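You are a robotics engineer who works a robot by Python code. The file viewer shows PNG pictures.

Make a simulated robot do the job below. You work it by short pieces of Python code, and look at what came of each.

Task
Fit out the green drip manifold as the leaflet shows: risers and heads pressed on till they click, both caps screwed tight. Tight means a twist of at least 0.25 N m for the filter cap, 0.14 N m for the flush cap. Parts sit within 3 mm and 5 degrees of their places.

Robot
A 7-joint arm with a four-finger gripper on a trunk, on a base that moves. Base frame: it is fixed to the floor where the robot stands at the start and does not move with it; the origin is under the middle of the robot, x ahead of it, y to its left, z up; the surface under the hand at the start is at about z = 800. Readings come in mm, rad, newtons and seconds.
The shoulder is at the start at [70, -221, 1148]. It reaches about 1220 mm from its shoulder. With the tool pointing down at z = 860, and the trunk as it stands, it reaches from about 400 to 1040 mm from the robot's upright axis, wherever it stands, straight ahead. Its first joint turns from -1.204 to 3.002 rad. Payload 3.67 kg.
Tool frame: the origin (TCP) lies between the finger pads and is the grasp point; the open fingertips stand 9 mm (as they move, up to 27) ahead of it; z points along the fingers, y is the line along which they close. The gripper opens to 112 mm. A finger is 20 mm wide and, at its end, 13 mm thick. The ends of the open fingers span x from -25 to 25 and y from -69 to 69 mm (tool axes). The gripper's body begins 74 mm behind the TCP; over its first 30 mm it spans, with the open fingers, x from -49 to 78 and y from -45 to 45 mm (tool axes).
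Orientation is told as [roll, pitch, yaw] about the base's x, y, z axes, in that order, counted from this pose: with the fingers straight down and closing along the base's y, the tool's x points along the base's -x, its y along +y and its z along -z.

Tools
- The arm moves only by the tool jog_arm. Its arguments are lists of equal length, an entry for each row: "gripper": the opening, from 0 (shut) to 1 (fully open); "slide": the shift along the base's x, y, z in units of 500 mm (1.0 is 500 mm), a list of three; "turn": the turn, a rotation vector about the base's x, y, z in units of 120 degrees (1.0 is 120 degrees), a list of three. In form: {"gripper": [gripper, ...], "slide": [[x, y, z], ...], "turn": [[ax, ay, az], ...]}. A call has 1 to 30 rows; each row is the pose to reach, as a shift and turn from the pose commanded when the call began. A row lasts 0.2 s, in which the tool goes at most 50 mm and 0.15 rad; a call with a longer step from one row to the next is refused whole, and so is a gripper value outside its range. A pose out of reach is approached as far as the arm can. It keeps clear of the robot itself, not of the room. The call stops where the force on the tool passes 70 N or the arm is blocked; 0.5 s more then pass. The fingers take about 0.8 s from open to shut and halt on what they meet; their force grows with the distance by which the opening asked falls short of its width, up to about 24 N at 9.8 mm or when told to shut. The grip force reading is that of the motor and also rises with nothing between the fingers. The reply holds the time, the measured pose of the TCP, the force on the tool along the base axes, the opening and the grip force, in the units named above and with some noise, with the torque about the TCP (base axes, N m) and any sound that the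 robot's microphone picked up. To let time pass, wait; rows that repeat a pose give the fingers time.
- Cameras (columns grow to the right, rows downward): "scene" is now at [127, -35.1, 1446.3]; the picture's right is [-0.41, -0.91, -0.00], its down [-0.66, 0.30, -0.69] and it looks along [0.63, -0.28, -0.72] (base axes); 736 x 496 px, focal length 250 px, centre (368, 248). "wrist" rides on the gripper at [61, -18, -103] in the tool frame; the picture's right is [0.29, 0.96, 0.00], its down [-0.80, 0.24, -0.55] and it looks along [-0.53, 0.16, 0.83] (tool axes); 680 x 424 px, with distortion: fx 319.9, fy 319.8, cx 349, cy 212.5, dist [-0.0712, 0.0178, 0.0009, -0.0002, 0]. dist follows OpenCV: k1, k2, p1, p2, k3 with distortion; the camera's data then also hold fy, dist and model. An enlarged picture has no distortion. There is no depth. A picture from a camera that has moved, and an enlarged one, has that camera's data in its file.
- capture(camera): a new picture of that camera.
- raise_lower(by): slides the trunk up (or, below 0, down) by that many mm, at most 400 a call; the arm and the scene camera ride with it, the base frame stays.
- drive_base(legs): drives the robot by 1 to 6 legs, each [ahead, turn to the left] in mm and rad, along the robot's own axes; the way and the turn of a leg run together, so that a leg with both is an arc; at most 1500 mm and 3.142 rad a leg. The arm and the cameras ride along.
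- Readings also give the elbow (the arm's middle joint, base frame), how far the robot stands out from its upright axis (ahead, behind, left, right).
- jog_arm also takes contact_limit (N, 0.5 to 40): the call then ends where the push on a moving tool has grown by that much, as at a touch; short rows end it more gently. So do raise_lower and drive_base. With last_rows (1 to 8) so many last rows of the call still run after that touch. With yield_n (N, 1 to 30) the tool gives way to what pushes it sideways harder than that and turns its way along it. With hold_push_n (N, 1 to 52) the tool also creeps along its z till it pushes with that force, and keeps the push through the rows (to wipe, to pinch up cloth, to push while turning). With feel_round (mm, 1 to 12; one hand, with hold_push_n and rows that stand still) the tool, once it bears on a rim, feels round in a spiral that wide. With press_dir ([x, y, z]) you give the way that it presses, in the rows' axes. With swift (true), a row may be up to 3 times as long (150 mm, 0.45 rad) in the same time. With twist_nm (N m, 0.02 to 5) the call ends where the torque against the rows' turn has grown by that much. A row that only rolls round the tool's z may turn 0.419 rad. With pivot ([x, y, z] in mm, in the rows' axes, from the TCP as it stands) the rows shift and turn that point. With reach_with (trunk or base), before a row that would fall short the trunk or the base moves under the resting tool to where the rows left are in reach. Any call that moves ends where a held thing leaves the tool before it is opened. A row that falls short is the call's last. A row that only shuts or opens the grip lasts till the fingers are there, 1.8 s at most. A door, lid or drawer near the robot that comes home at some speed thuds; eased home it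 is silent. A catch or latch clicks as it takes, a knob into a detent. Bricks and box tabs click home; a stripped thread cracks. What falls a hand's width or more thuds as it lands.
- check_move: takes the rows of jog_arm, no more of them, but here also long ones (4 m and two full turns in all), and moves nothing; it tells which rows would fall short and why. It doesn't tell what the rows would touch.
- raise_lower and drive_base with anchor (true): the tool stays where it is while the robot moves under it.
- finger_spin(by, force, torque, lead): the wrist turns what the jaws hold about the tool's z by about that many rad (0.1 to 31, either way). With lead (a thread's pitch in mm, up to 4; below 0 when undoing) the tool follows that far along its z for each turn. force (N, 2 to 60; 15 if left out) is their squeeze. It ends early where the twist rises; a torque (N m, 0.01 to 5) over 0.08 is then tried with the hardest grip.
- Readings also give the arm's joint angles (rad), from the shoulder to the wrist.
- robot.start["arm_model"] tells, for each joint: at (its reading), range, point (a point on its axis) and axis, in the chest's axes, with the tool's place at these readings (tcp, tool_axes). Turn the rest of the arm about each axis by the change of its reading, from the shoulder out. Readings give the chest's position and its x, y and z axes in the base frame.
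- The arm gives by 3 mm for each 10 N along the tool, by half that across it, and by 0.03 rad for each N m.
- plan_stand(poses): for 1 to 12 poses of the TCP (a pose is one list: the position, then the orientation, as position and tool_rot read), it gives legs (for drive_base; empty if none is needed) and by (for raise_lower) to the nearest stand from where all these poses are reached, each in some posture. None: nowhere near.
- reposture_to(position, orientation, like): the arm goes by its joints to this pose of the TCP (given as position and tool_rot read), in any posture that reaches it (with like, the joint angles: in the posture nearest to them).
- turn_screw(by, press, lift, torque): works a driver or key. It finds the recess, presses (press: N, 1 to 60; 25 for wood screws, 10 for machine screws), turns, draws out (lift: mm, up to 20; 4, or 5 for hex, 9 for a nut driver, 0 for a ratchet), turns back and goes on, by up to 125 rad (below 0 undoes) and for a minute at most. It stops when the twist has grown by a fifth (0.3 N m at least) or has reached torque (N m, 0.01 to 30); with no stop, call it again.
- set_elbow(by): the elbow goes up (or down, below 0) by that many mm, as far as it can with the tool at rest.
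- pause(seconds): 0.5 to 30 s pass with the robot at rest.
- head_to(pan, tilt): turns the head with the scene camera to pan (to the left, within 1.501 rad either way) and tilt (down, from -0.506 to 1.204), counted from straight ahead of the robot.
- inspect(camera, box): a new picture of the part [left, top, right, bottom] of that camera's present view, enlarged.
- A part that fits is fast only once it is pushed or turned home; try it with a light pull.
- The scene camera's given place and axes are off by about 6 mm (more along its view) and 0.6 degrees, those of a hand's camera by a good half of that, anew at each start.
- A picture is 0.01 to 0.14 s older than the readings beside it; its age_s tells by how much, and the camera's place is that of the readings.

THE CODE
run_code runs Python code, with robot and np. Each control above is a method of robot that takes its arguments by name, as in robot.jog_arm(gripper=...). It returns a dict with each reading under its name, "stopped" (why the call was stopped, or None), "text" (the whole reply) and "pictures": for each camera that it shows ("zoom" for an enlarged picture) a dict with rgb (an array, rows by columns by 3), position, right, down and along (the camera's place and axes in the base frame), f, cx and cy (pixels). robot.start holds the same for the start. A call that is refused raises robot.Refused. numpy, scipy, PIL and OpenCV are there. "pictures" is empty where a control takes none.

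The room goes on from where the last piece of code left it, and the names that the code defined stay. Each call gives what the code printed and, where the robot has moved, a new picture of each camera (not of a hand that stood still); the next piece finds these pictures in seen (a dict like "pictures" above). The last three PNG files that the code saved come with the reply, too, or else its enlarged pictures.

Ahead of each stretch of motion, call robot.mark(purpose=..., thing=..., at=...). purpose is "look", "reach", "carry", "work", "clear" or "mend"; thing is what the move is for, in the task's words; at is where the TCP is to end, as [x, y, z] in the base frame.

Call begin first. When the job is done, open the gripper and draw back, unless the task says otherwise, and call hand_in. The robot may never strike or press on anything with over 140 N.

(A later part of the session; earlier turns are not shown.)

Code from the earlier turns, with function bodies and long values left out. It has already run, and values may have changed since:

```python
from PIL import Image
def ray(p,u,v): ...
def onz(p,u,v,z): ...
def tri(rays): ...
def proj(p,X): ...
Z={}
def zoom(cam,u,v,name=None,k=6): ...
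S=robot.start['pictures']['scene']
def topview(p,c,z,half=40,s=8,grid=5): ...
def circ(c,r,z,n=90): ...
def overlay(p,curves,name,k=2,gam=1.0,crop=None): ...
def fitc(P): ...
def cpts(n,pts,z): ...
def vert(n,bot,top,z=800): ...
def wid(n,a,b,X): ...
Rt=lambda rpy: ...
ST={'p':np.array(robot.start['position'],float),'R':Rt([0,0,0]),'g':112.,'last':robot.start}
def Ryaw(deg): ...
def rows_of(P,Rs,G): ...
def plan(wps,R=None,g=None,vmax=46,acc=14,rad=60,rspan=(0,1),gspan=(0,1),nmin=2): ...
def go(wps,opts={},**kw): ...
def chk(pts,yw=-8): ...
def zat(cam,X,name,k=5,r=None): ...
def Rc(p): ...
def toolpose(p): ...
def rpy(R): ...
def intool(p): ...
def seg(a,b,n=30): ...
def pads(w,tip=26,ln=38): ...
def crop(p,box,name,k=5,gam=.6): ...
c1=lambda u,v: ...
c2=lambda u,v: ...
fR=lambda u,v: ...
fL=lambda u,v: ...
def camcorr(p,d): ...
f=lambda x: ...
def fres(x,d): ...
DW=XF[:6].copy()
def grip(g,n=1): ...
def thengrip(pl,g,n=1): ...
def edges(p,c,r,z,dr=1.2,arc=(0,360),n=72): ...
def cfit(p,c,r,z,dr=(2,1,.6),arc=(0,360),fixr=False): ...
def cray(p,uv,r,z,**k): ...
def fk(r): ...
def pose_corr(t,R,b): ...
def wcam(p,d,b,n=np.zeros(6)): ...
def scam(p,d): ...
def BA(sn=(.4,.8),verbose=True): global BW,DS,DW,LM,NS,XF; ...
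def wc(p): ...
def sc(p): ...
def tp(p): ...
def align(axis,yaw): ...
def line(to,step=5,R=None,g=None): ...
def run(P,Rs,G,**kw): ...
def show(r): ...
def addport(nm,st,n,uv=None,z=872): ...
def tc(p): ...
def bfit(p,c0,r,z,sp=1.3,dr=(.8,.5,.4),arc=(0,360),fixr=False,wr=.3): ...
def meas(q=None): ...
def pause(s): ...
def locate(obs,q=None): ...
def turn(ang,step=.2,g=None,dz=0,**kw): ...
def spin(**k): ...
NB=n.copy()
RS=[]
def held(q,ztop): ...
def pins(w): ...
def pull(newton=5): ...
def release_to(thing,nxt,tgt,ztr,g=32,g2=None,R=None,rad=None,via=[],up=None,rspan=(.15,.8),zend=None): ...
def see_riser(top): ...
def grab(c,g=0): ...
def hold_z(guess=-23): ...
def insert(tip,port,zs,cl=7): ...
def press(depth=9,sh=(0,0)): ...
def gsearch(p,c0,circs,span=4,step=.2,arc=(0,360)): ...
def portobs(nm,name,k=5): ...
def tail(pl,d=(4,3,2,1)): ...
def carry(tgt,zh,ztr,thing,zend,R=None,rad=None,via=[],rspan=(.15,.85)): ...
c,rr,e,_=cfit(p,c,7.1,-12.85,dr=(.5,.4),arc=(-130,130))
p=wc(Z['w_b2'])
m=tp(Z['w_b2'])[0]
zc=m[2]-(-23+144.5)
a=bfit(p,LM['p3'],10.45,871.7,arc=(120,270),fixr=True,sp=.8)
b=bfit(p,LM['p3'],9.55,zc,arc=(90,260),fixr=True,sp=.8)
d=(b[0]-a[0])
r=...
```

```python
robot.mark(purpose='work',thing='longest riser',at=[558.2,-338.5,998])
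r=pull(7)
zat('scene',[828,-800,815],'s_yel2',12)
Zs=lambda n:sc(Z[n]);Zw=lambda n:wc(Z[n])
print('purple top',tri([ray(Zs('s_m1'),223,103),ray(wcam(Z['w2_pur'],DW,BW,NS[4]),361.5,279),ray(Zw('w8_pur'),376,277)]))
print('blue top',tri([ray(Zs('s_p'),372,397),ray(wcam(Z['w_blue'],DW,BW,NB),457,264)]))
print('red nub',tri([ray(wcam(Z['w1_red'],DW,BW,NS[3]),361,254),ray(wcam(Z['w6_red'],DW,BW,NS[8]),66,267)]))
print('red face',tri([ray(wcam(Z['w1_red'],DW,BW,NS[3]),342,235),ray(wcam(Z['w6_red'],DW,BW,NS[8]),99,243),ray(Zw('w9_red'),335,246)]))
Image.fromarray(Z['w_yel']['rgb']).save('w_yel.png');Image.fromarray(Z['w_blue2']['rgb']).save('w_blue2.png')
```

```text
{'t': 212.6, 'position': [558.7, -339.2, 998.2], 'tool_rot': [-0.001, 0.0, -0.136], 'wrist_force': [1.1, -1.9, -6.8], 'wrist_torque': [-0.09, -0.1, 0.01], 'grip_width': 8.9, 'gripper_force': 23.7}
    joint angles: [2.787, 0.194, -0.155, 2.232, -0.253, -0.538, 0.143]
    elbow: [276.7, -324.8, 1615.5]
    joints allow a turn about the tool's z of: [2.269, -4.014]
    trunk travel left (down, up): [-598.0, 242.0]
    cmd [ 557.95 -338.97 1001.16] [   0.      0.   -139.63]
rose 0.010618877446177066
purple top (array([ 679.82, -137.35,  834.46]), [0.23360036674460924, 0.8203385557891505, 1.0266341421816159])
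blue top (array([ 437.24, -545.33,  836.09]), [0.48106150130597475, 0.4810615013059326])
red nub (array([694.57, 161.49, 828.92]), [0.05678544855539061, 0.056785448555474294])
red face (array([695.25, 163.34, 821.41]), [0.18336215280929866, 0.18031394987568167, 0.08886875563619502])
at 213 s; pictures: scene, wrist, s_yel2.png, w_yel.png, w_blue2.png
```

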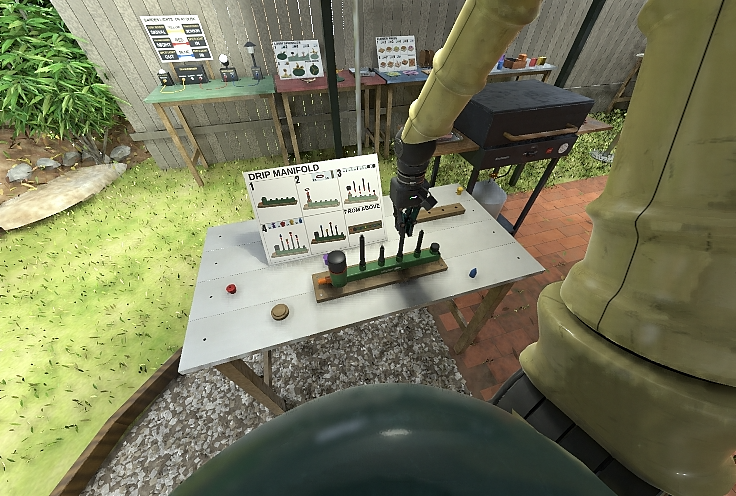

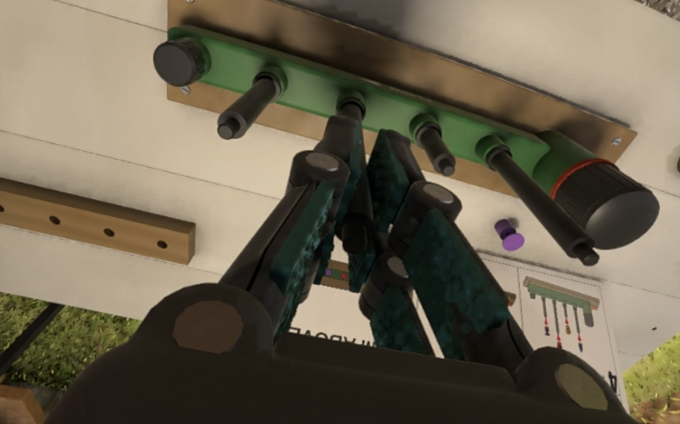

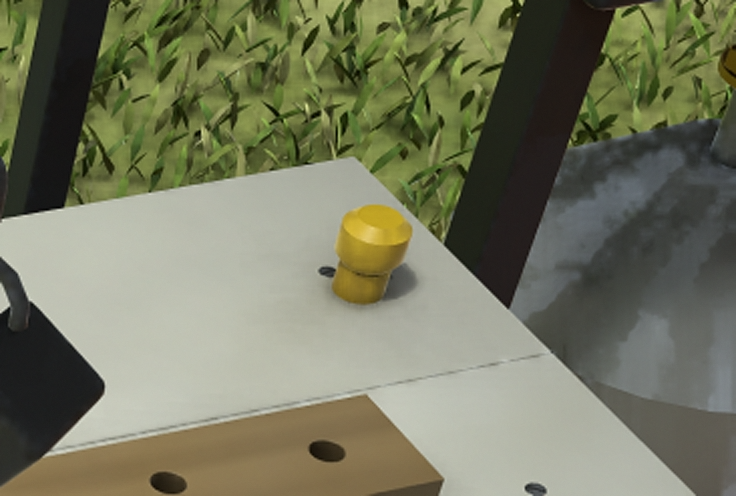

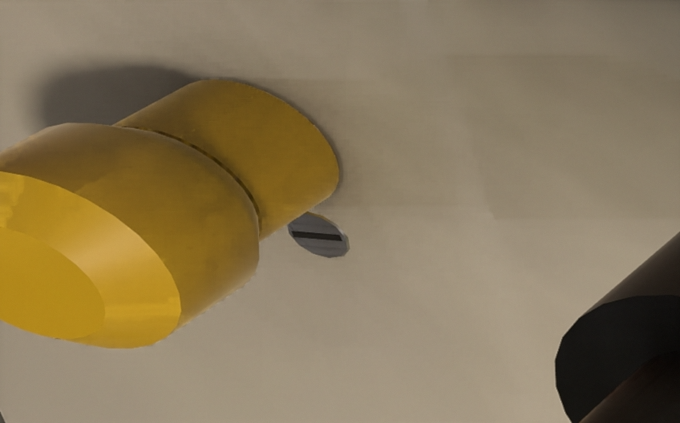

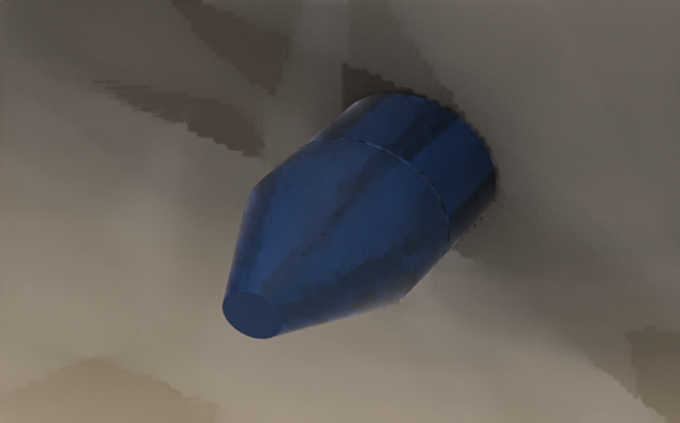

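```python
Y_,e=tri([ray(Zs('s_yel2'),378,214.5),ray(Zw('w_yel2'),311,265),ray(Zw('w_yel'),28,283)]);print('yellow',Y_,e)
B_,e=tri([ray(Zs('s_p'),372,397),ray(wcam(Z['w_blue'],DW,BW,NB),457,264),ray(Zw('w_blue2'),252,315)]);print('blue',B_,e)
P_=np.array([680.2,-137.4,834]);R_=np.array([695.2,163,821.4])
def prof(c,pr): return [circ(c,r_,z,50) for r_,z in pr]
PR={'y':[(9,800.5),(9,813),(12,816),(12,827),(7.5,Y_[2])],'b':[(9,800.5),(9,812.5),(9,820.5),(3,B_[2])],'p':[(9,800.5),(9,812.5),(9,818),(11.8,832),(11.8,834)],'r':[(9,800.5),(9,811),(13,811),(13,819.5),(11,821.4)]}
ims=[]
for n,p,c,k in[('a',Zw('w_yel'),Y_,'y'),('b',Zw('w_blue2'),B_,'b'),('c',wcam(Z['w3_pur'],DW,BW,NS[5]),P_,'p'),('d',Zw('w9_red'),R_,'r')]:
    overlay(p,prof(c,PR[k]),'t'+n,k=1,gam=.6);ims.append(np.array(Image.open('t'+n+'.png')))
import os
for n in 'abcd':os.remove('t'+n+'.png')
Image.fromarray(np.vstack([np.hstack(ims[:2]),np.hstack(ims[2:])])).save('o1.png')
```

```text
yellow [ 824.62 -799.42  832.99] [1.5571890165093678, 1.164181868002177, 0.7267221236179128]
blue [ 437.55 -545.37  835.59] [0.16209123616510224, 0.917947792309126, 0.7800817457629297]
at 213 s; pictures: o1.png
```

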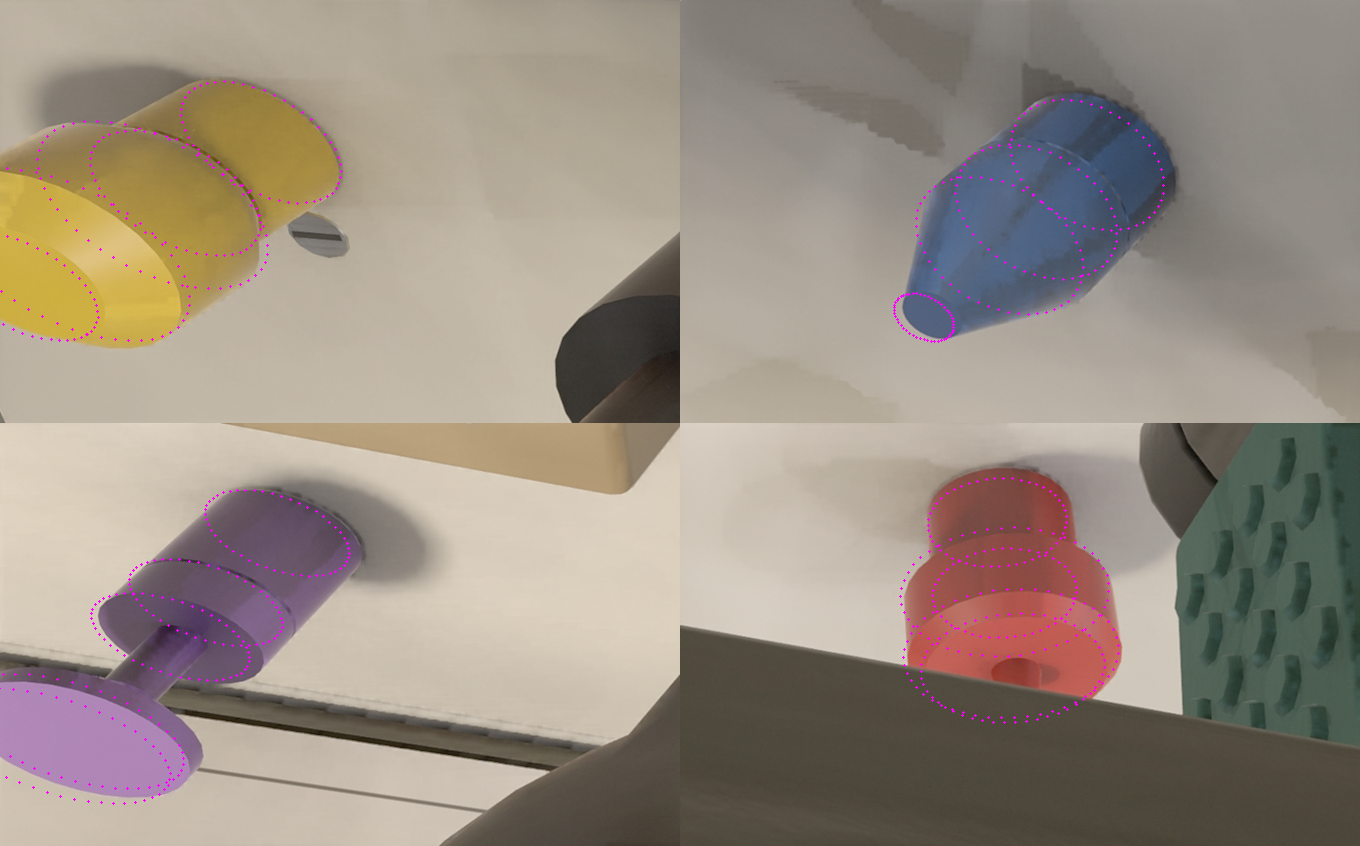

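```python
print('shelf',onz(S,425,155,900),onz(S,425,155,1000))
def see_head(c,circs,arc=(0,360),name='w_hd'):
    q=zat('wrist',[c[0],c[1],c[2]-12],name,4);m=meas(q);p=tc(q);t,R=tp(q);c0=(R.T@(c-m))[:2]
    cs=[(r_,m[2]-z) for r_,z in circs];g=gsearch(p,c0,cs[:1],span=5,arc=arc)
    f_=cfit(p,g,cs[0][0],cs[0][1],dr=(.6,.4),arc=arc);print('m',m,'expected',c0,'fit',f_)
    overlay(p,[circ(f_[0],r_,z,50) for r_,z in cs],'o1',gam=.55,k=2);return f_[0]
r=release_to('longest riser','yellow head',[824.6,-799.4,848],1070,up=52,g2=42,rad=[12,130],zend=838)
c=see_head(Y_,[(7.5,832.5),(11.7,827),(9,800)])
```

```text
shelf [1039.61 -739.41  900.  ] [ 872.56 -610.49 1000.  ]
{'t': 215.1, 'position': [557.7, -338.0, 1052.7], 'tool_rot': [-0.003, 0.0, -0.138], 'wrist_force': [0.6, -0.5, 0.6], 'wrist_torque': [0.02, 0.02, 0.0], 'grip_width': 32.1, 'gripper_force': 0.1}
    joint angles: [2.882, 0.187, -0.152, 2.21, -0.236, -0.656, 0.131]
    elbow: [235.7, -319.9, 1634.2]
    joints allow a turn about the tool's z of: [1.92, -4.014]
    trunk travel left (down, up): [-598.0, 242.0]
    cmd [ 557.95 -338.97 1053.16] [   0.      0.   -139.63]
every row is in reach
{'t': 219.8, 'position': [825.9, -798.5, 850.2], 'tool_rot': [0.0, 0.0, -0.136], 'wrist_force': [0.4, 0.4, 0.7], 'wrist_torque': [-0.01, 0.0, 0.01], 'grip_width': 41.2, 'gripper_force': 0.1}
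    joint angles: [1.943, 0.686, -0.049, 0.778, -0.211, -1.093, -0.429]
    elbow: [458.6, -553.1, 1260.7]
    joints allow a turn about the tool's z of: [3.84, -2.793]
    trunk travel left (down, up): [-598.0, 242.0]
    cmd [ 824.6 -799.4  848. ] [   0.      0.   -139.63]
m [ 826.28 -797.52  849.62] expected [ 1.39 -2.15] fit (array([ 1.44, -3.76, 17.12]), np.float64(7.896405193518491), 0.01849320295654122, 72)
at 220 s; pictures: scene, wrist, w_hd.png, o1.png
```

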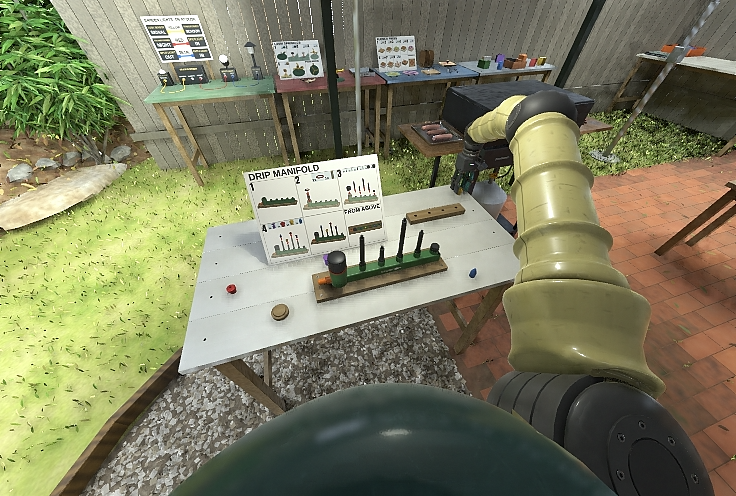

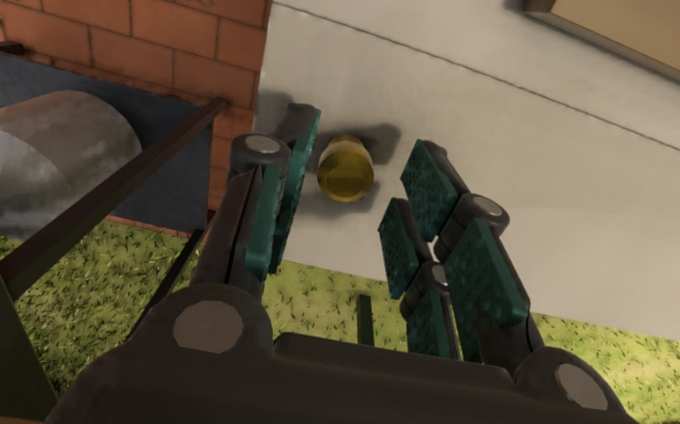

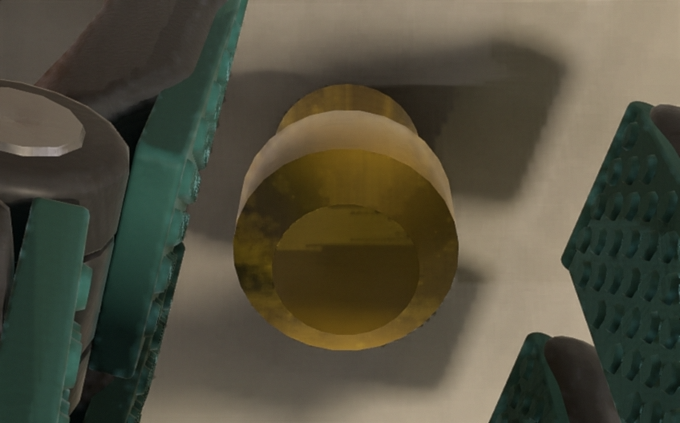

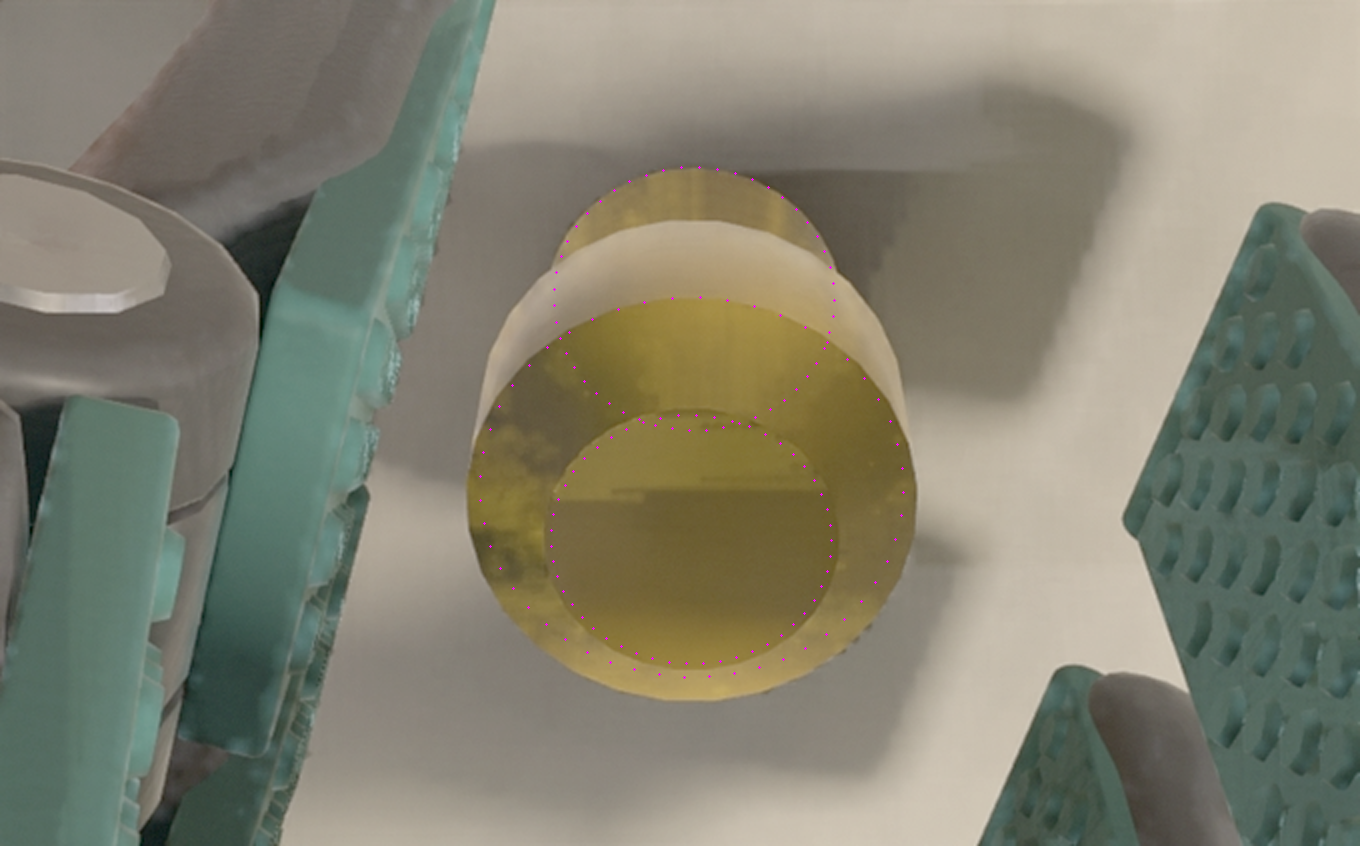

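```python
def settle(c,dz,g,k=.8):
    to=ST['p']+ST['R']@np.r_[np.array(c[:2])*k,0]
    return run([to-[0,0,dz*f] for f in(.4,.75,1)],[ST['R']]*3,[g]*3)
r=settle(c,11,34)
c=see_head(Y_,[(7.9,832.5),(12.4,828),(9,800)])
```

```text
{'t': 220.7, 'position': [824.7, -800.3, 838.1], 'tool_rot': [0.001, 0.003, -0.138], 'wrist_force': [0.3, 0.3, 0.4], 'wrist_torque': [-0.01, 0.02, -0.03], 'grip_width': 33.9, 'gripper_force': 0.1}
    joint angles: [1.918, 0.691, -0.038, 0.763, -0.204, -1.087, -0.438]
    elbow: [457.3, -552.5, 1251.6]
    joints allow a turn about the tool's z of: [3.84, -2.793]
    trunk travel left (down, up): [-598.0, 242.0]
    cmd [ 823.04 -802.22  837.  ] [   0.      0.   -139.63]
m [ 824.81 -801.27  837.15] expected [0.44 1.79] fit (array([0.32, 0.13, 4.65]), np.float64(7.930935158747798), 0.024286680323906573, 72)
at 221 s; pictures: scene, wrist, w_hd.png, o1.png
```

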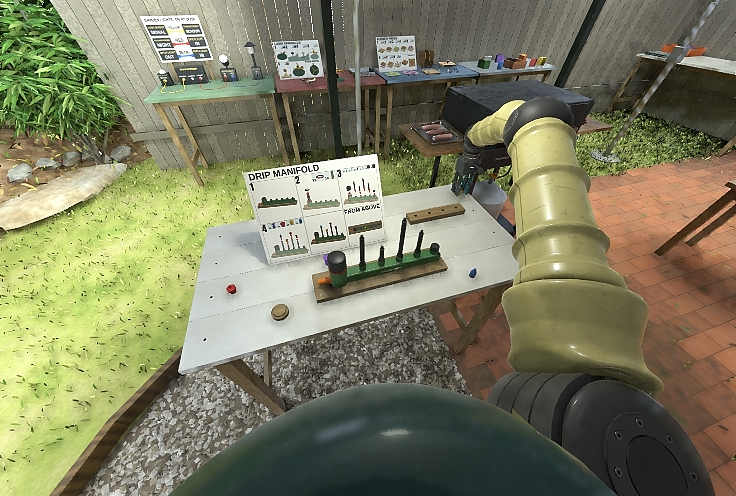

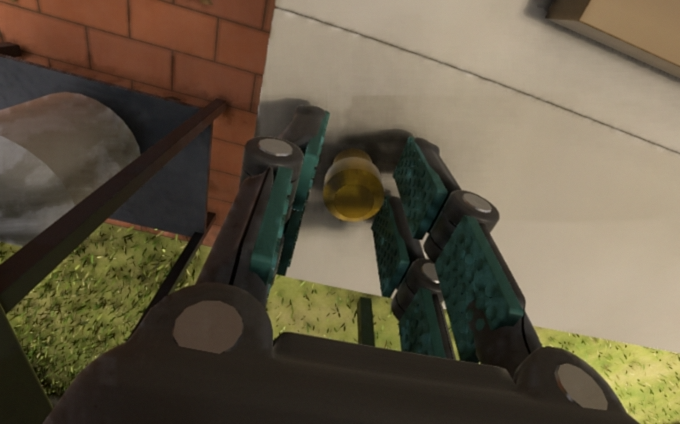

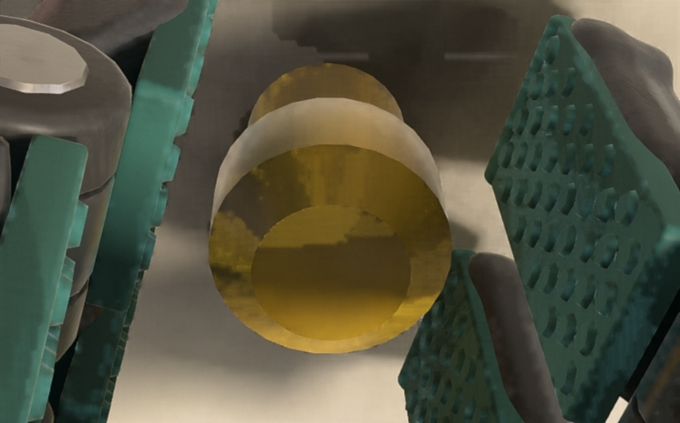

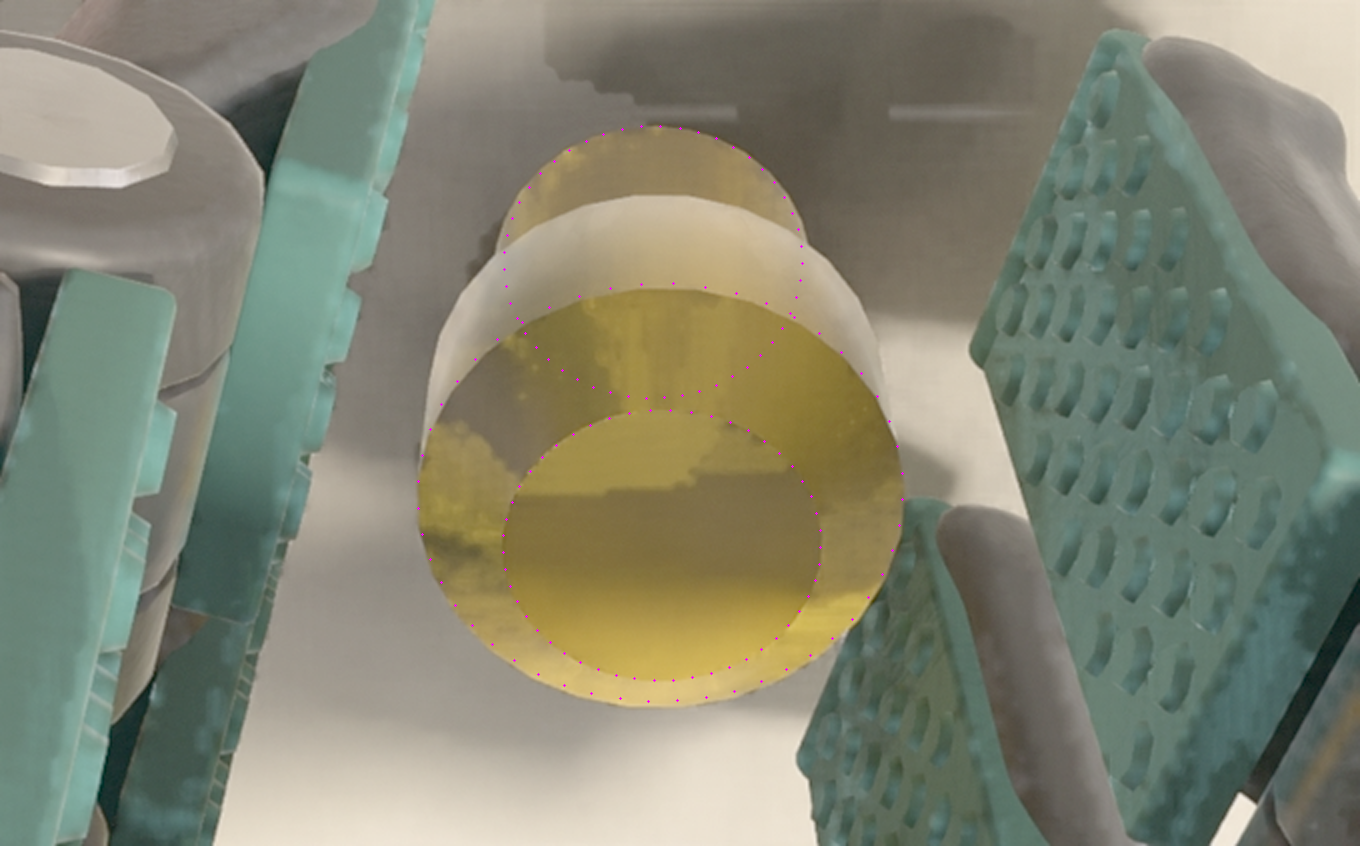

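```python
TOP={'p1':990.9,'p2':930.9,'p3':1020.9,'p4':960.9}
def held_head(top,base,name='w_hh'):
    q=zat('wrist',meas()-[0,0,20],name,4);p=tc(q)
    a=cfit(p,gsearch(p,[0,0],[top],span=2.5),*top,dr=(.5,.4));b=cfit(p,gsearch(p,[0,0],[base],span=2.5,arc=(-75,35)),*base,dr=(.5,.4),arc=(-75,35),fixr=True)
    print('top',a,'base',b);overlay(p,[circ(a[0],a[1],top[1],50),circ(b[0],base[0],base[1],50)],'o2',gam=.55,k=1);return a[0],b[0]
r=grip(8,2);ST['p']=(ST['p']+meas())/2
a,b=held_head((7.93,4.65),(9.1,37.1))
if 18<r['grip_width']<25:
    r=carry(LM['p2'],975,1082,'yellow head',957.5,rad=[170,26])
    a,b=held_head((7.93,4.65),(9.1,37.1));print(meas());zat('scene',[*LM['p2'][:2],935],'s_y1',12)
```

```text
{'t': 221.4, 'position': [823.3, -800.3, 836.7], 'tool_rot': [0.003, 0.003, -0.138], 'wrist_force': [0.6, 0.6, 0.6], 'wrist_torque': [-0.03, -0.03, 0.0], 'grip_width': 22.4, 'gripper_force': 24.1}
    mean force: [-0.06, 0.3, 0.18]
    joint angles: [1.918, 0.693, -0.038, 0.764, -0.204, -1.087, -0.438]
    elbow: [457.6, -554.7, 1252.7]
    joints allow a turn about the tool's z of: [3.84, -2.793]
    trunk travel left (down, up): [-598.0, 242.0]
    cmd [ 823.04 -802.22  837.  ] [   0.      0.   -139.63]
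top (array([ 0.07, -0.12,  4.65]), np.float64(7.9298832663404815), 0.03247207535843666, 72) base (array([-0.01, -0.11, 37.1 ]), 9.1, 0.051096401350831044, 72)
every row is in reach
{'t': 227.3, 'position': [565.4, -278.7, 975.8], 'tool_rot': [-0.003, 0.001, -0.14], 'wrist_force': [0.1, -0.1, -0.1], 'wrist_torque': [0.01, -0.01, 0.0], 'grip_width': 22.4, 'gripper_force': 23.4}
    joint angles: [2.724, 0.122, -0.058, 2.243, -0.201, -0.482, 0.215]
    elbow: [313.5, -289.1, 1604.1]
    joints allow a turn about the tool's z of: [1.92, -4.189]
    trunk travel left (down, up): [-598.0, 242.0]
    cmd [ 566.31 -279.01  975.  ] [   0.      0.   -139.63]
top (array([ 0.08, -0.16,  4.65]), np.float64(7.94055648424409), 0.019910202978116853, 72) base (array([ 0.01, -0.24, 37.1 ]), 9.1, 0.03649506047960571, 71)
[ 565.83 -278.27  975.11]
at 227 s; pictures: scene, wrist, w_hh.png, o2.png, s_y1.png
```

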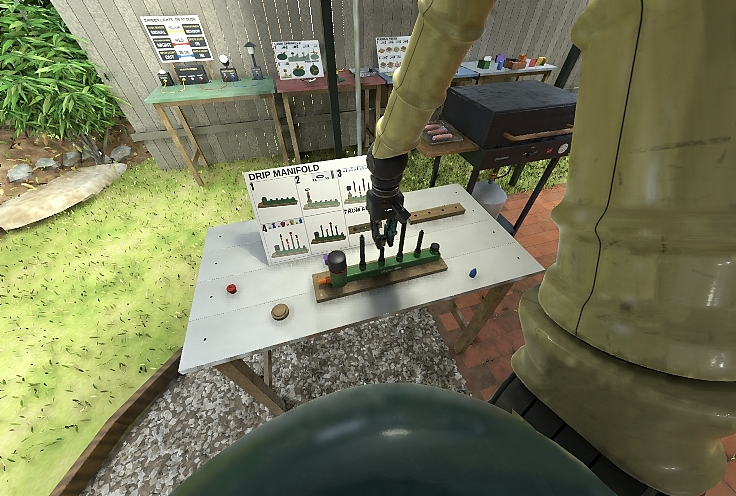

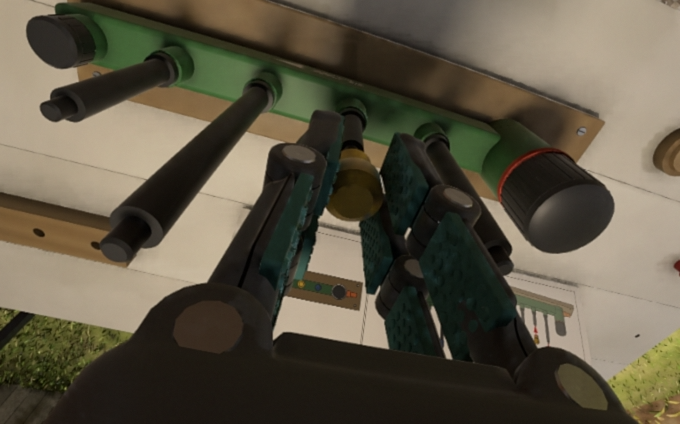

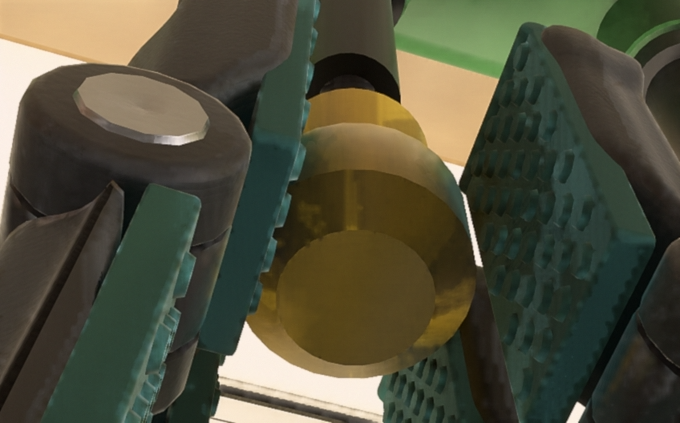

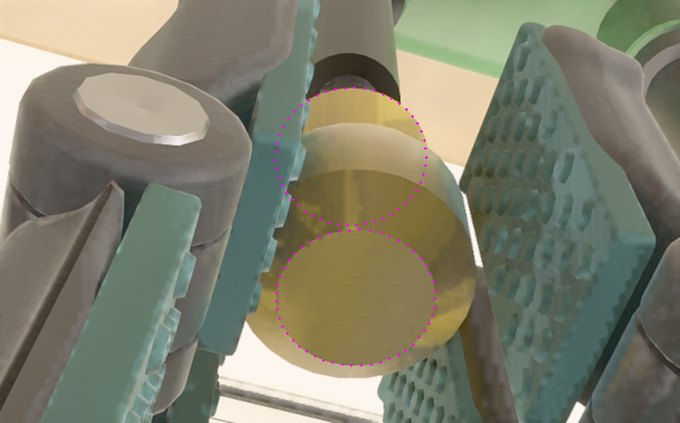

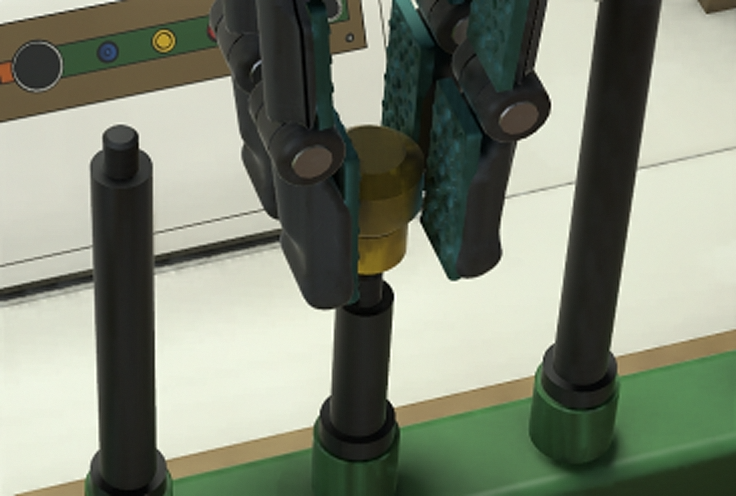

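```python
def riser_in_tool(port):
    q=zat('wrist',[*LM[port][:2],TOP[port]-5],'w_rt',6);p=tc(q);z=meas(q)[2]-(TOP[port]-10.3)
    g=gsearch(p,[0,0],[(7.08,z)],span=3,arc=(-70,35));f_=cfit(p,g,7.08,z,dr=(.5,.4),arc=(-70,35),fixr=True);print('riser',f_)
    overlay(p,[circ(f_[0],7.08,z,60)],'o1',gam=.55,k=1);return f_[0]
def put_head(port,b,c,cl=12):
    d=ST['R']@np.r_[(b-c)[:2],0];zs=TOP[port]-10.3+b[2];z0=ST['p'][2];print('off',d,'seat',zs)
    assert np.hypot(*d[:2])<2.5
    return insert(LM[port]+d,LM[port],list(np.linspace(z0-3,zs-4,6)),cl=cl)
c=riser_in_tool('p2');r=put_head('p2',b,c)
zat('scene',[*LM['p2'][:2],935],'s_y1',12);held_head((7.93,4.65),(9.1,37.1))
```

```text
riser (array([-0.44, -0.35, 54.51]), 7.08, 0.017121266969730264, 72)
off [-0.42  0.17  0.  ] seat 957.7
{'t': 229.3, 'position': [566.1, -279.0, 959.8], 'tool_rot': [-0.003, 0.001, -0.14], 'wrist_force': [-0.5, 1.3, 2.4], 'wrist_torque': [0.01, 0.01, 0.01], 'grip_width': 22.4, 'gripper_force': 24.3}
    joint angles: [2.693, 0.122, -0.061, 2.246, -0.202, -0.447, 0.215]
    elbow: [324.0, -283.3, 1599.5]
    joints allow a turn about the tool's z of: [1.92, -4.189]
    trunk travel left (down, up): [-598.0, 242.0]
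    heard: snap
    stopped in row 6: the force on the tool changed by as much as was asked; the commanded pose now lies on the row's line, as far along as the tool got
    cmd [ 566.57 -279.11  959.8 ] [   0.      0.   -139.63]
meas [ 566.52 -278.96  959.48]
top (array([ 0.04, -0.17,  4.65]), np.float64(7.93344935892299), 0.018155004697713473, 72) base (array([ 0.05, -0.16, 37.1 ]), 9.1, 0.03873457842790806, 72)
at 229 s; pictures: scene, wrist, s_y1.png, w_hh.png, o2.png
```

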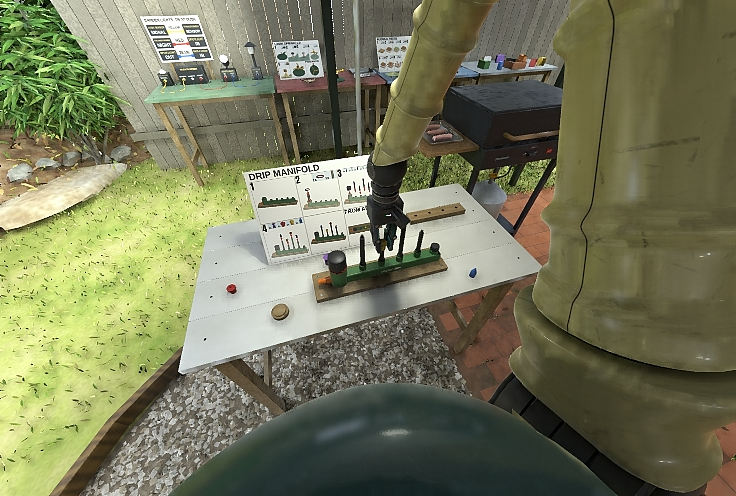

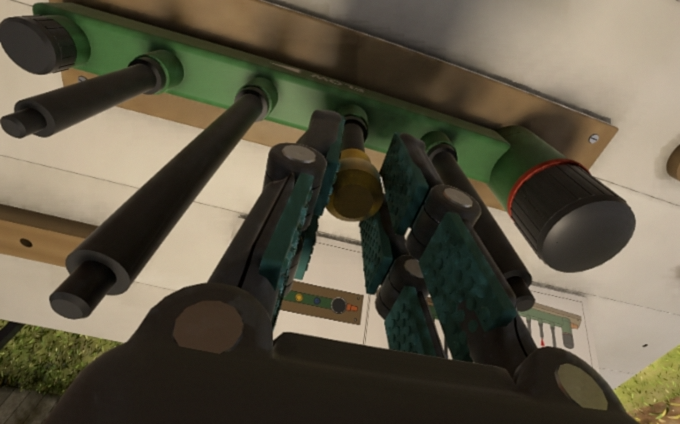

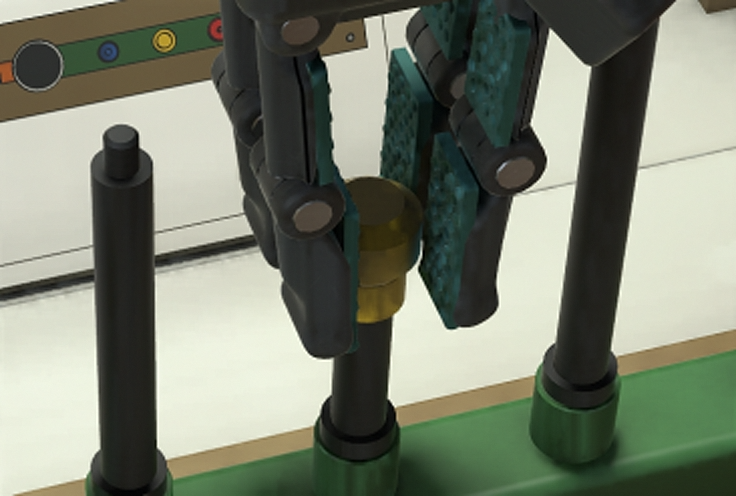

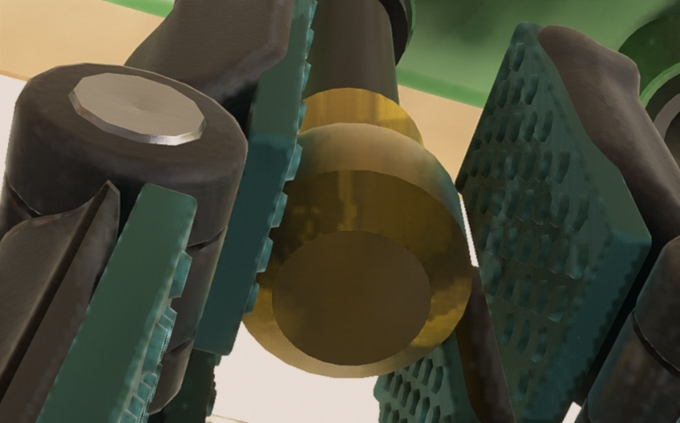

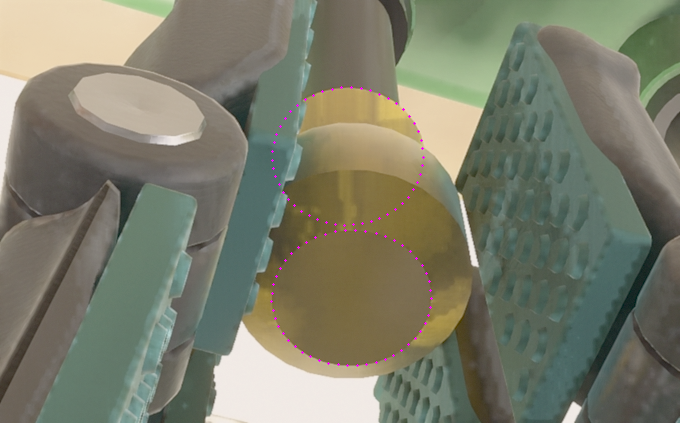

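```python
robot.mark(purpose='work',thing='yellow head',at=[566.3,-279,959])
r=press(5.5);r=pull(5)
```

```text
{'t': 230.4, 'position': [566.5, -279.2, 958.7], 'tool_rot': [-0.002, 0.003, -0.141], 'wrist_force': [-6.6, 0.8, 14.0], 'wrist_torque': [0.03, 0.14, 0.02], 'grip_width': 22.4, 'gripper_force': 24.2}
    joint angles: [2.688, 0.122, -0.059, 2.241, -0.201, -0.452, 0.213]
    elbow: [330.3, -284.7, 1595.9]
    joints allow a turn about the tool's z of: [2.094, -4.189]
    trunk travel left (down, up): [-598.0, 242.0]
    cmd [ 566.57 -279.11  954.3 ] [   0.      0.   -139.63]
meas [ 566.93 -279.35  958.16]
{'t': 230.9, 'position': [566.2, -279.3, 958.8], 'tool_rot': [-0.002, 0.001, -0.141], 'wrist_force': [-0.8, 1.2, -2.1], 'wrist_torque': [0.04, -0.01, 0.01], 'grip_width': 22.4, 'gripper_force': 23.9}
    joint angles: [2.693, 0.122, -0.061, 2.244, -0.201, -0.449, 0.213]
    elbow: [325.0, -288.1, 1599.1]
    joints allow a turn about the tool's z of: [1.92, -4.189]
    trunk travel left (down, up): [-598.0, 242.0]
    cmd [ 566.57 -279.11  960.76] [   0.      0.   -139.63]
rose 1.4151413469078307
at 231 s; pictures: scene, wrist
```

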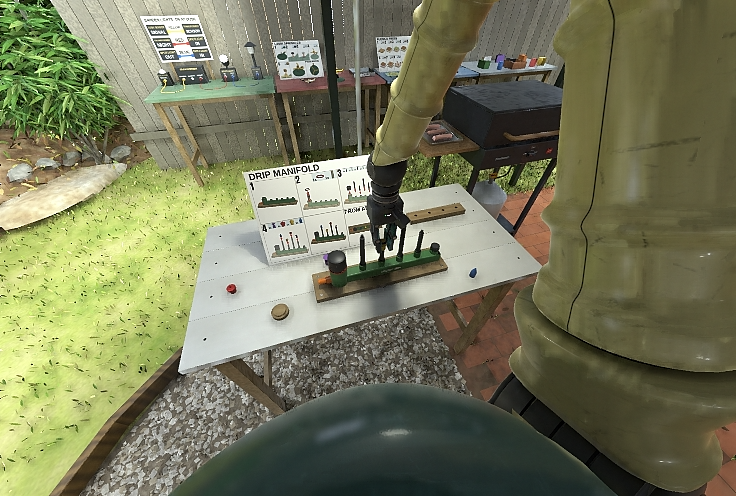

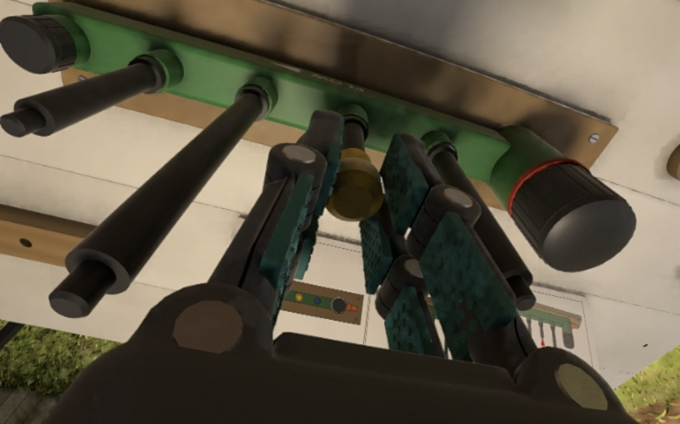

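```python
r=run([ST['p']+[0,0,1.3]],[ST['R']],[ST['g']])
nn=np.array([.991,-.132,0]);p=wcam(Z['w2_pur'],DW,BW,NS[4])
print([(onz(p,u,v,800)-P_)@nn for u,v in[(200,322),(480,385)]],[(onz(Zw('w8_pur'),u,v,800)-P_)@nn for u,v in[(420,395),(660,158)]])
print(robot.check_move(**rows_of([[566,-279,1050],[680,-137,1050],[680,-137,833],[680,-137,1080],[550,-398,1080]],[Ryaw(y) for y in(-8,-95,-95,-95,-8)],[36]*5))['text'])
```

```text
{'t': 231.3, 'position': [566.2, -279.4, 958.8], 'tool_rot': [0.0, 0.001, -0.141], 'wrist_force': [-0.5, 1.7, -5.1], 'wrist_torque': [0.05, -0.01, 0.04], 'grip_width': 22.4, 'gripper_force': 23.5}
    joint angles: [2.693, 0.122, -0.061, 2.246, -0.201, -0.449, 0.213]
    elbow: [325.0, -288.1, 1599.1]
    joints allow a turn about the tool's z of: [1.92, -4.189]
    trunk travel left (down, up): [-598.0, 242.0]
    cmd [ 566.57 -279.11  962.06] [   0.      0.   -139.63]
[np.float64(42.66952783181516), np.float64(42.73882794332315)] [np.float64(42.51594930356573), np.float64(42.14195392096956)]
every row is in reach
at 231 s; pictures: scene, wrist
```

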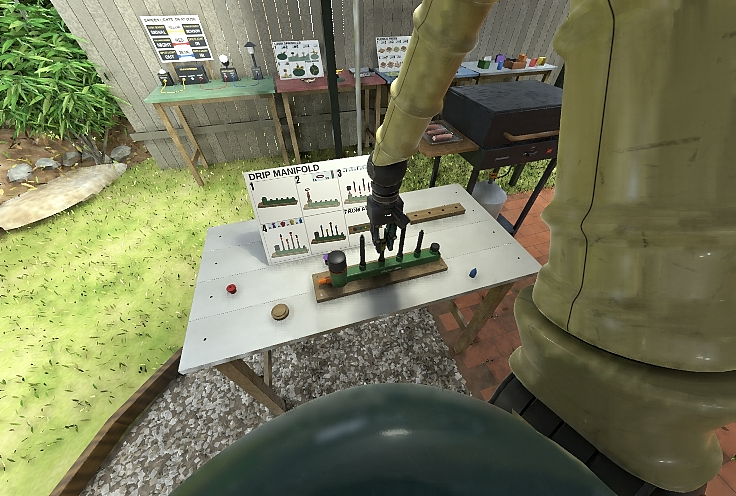

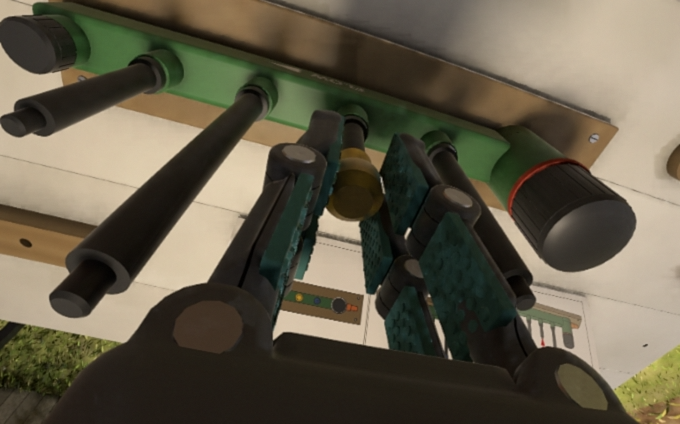

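```python
P_=np.array([680.0,-137.0,833.7])
r=release_to('yellow head','purple head',[680,-137,868],1052,g=34,up=68,g2=36,R=Ryaw(-95),rad=[18,70],rspan=(.08,.72),zend=833)
c=see_head(P_,[(11.8,833.7),(9,818),(9,800)])
```

```text
{'t': 233.4, 'position': [565.6, -278.3, 1029.0], 'tool_rot': [0.0, 0.001, -0.141], 'wrist_force': [-0.4, 0.3, -0.5], 'wrist_torque': [-0.01, 0.01, 0.0], 'grip_width': 34.0, 'gripper_force': 0.1}
    joint angles: [2.824, 0.122, -0.052, 2.227, -0.183, -0.597, 0.201]
    elbow: [264.9, -285.9, 1629.7]
    joints allow a turn about the tool's z of: [1.745, -4.014]
    trunk travel left (down, up): [-597.0, 243.0]
    cmd [ 566.57 -279.11 1030.06] [   0.      0.   -139.63]
every row is in reach
{'t': 238.0, 'position': [678.0, -137.2, 866.0], 'tool_rot': [-0.001, 0.001, -1.657], 'wrist_force': [-0.8, 0.5, 0.1], 'wrist_torque': [0.02, 0.03, 0.0], 'grip_width': 37.2, 'gripper_force': 0.0}
    joint angles: [2.409, -0.229, 0.0, 1.96, 0.38, -0.466, 1.466]
    elbow: [436.2, -105.0, 1500.8]
    joints allow a turn about the tool's z of: [0.175, -5.76]
    trunk travel left (down, up): [-597.0, 243.0]
    cmd [ 680. -137.  868.] [    0.       0.   -1658.06]
m [ 678.94 -137.75  865.68] expected [0.84 1.03] fit (array([ 1.72,  1.87, 31.98]), np.float64(11.82126238760446), 0.021451021839386186, 72)
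at 238 s; pictures: scene, wrist, w_hd.png, o1.png
```

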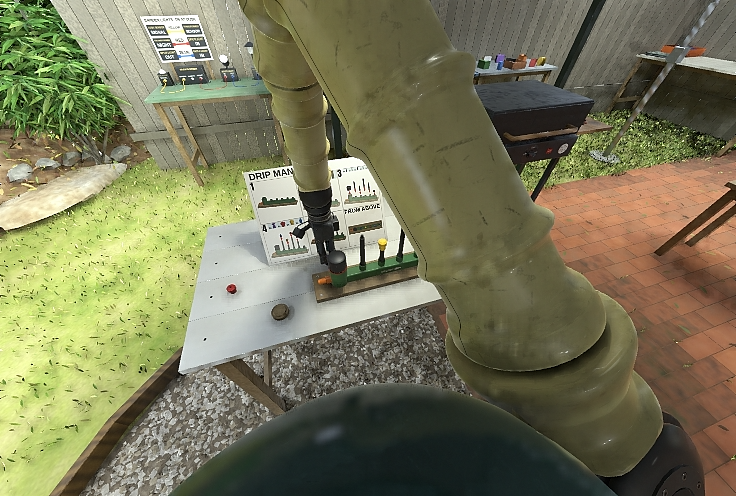

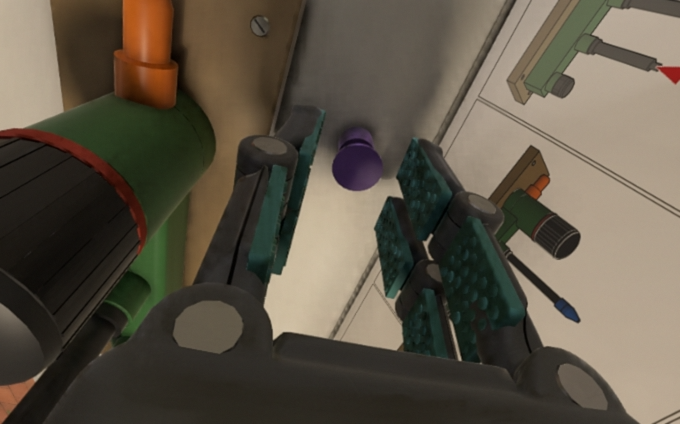

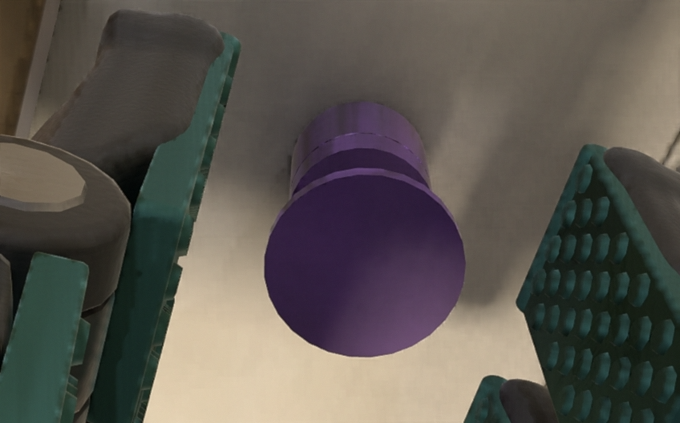

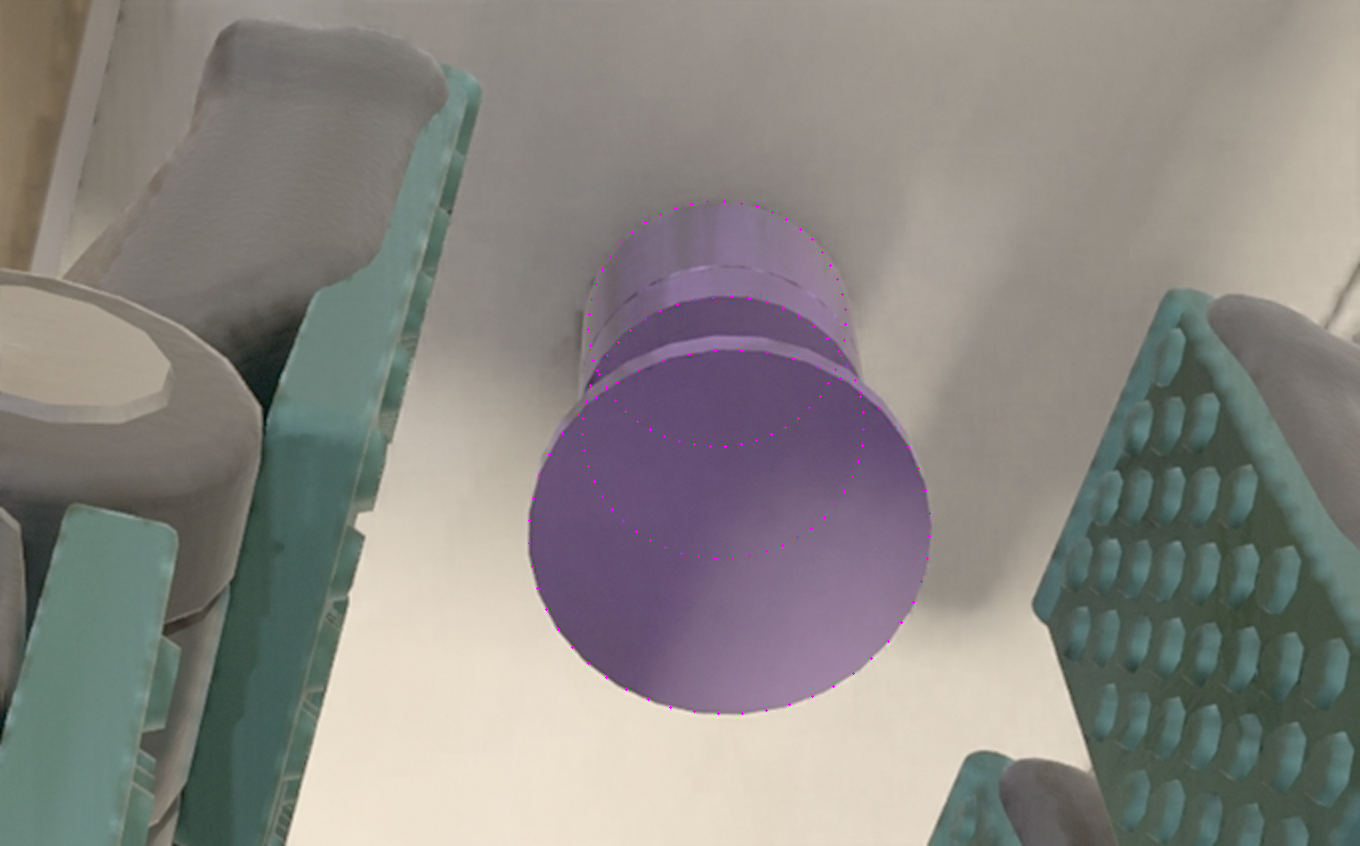

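```python
to=ST['p']+ST['R']@np.r_[c[:2]*.75,0]
r=run([to-[0,0,d] for d in(5,13,21,27,30.5,32)],[ST['R']]*6,[36,36,33,33,33,33])
c=see_head(P_,[(11.82,833.7),(9,818),(9,800)])
```

```text
{'t': 239.5, 'position': [681.7, -137.5, 834.6], 'tool_rot': [-0.001, 0.001, -1.657], 'wrist_force': [-0.8, 0.0, 0.6], 'wrist_torque': [0.01, -0.02, 0.01], 'grip_width': 33.2, 'gripper_force': 0.1}
    joint angles: [2.351, -0.223, 0.0, 1.946, 0.389, -0.424, 1.459]
    elbow: [455.5, -101.3, 1477.8]
    joints allow a turn about the tool's z of: [0.349, -5.76]
    trunk travel left (down, up): [-597.0, 243.0]
    cmd [ 681.51 -135.84  836.  ] [    0.       0.   -1658.06]
m [ 681.59 -138.52  834.09] expected [ 1.38 -1.71] fit (array([ 1.85, -0.33,  0.39]), np.float64(11.804486418622387), 0.021885889902356404, 72)
at 240 s; pictures: scene, wrist, w_hd.png, o1.png
```

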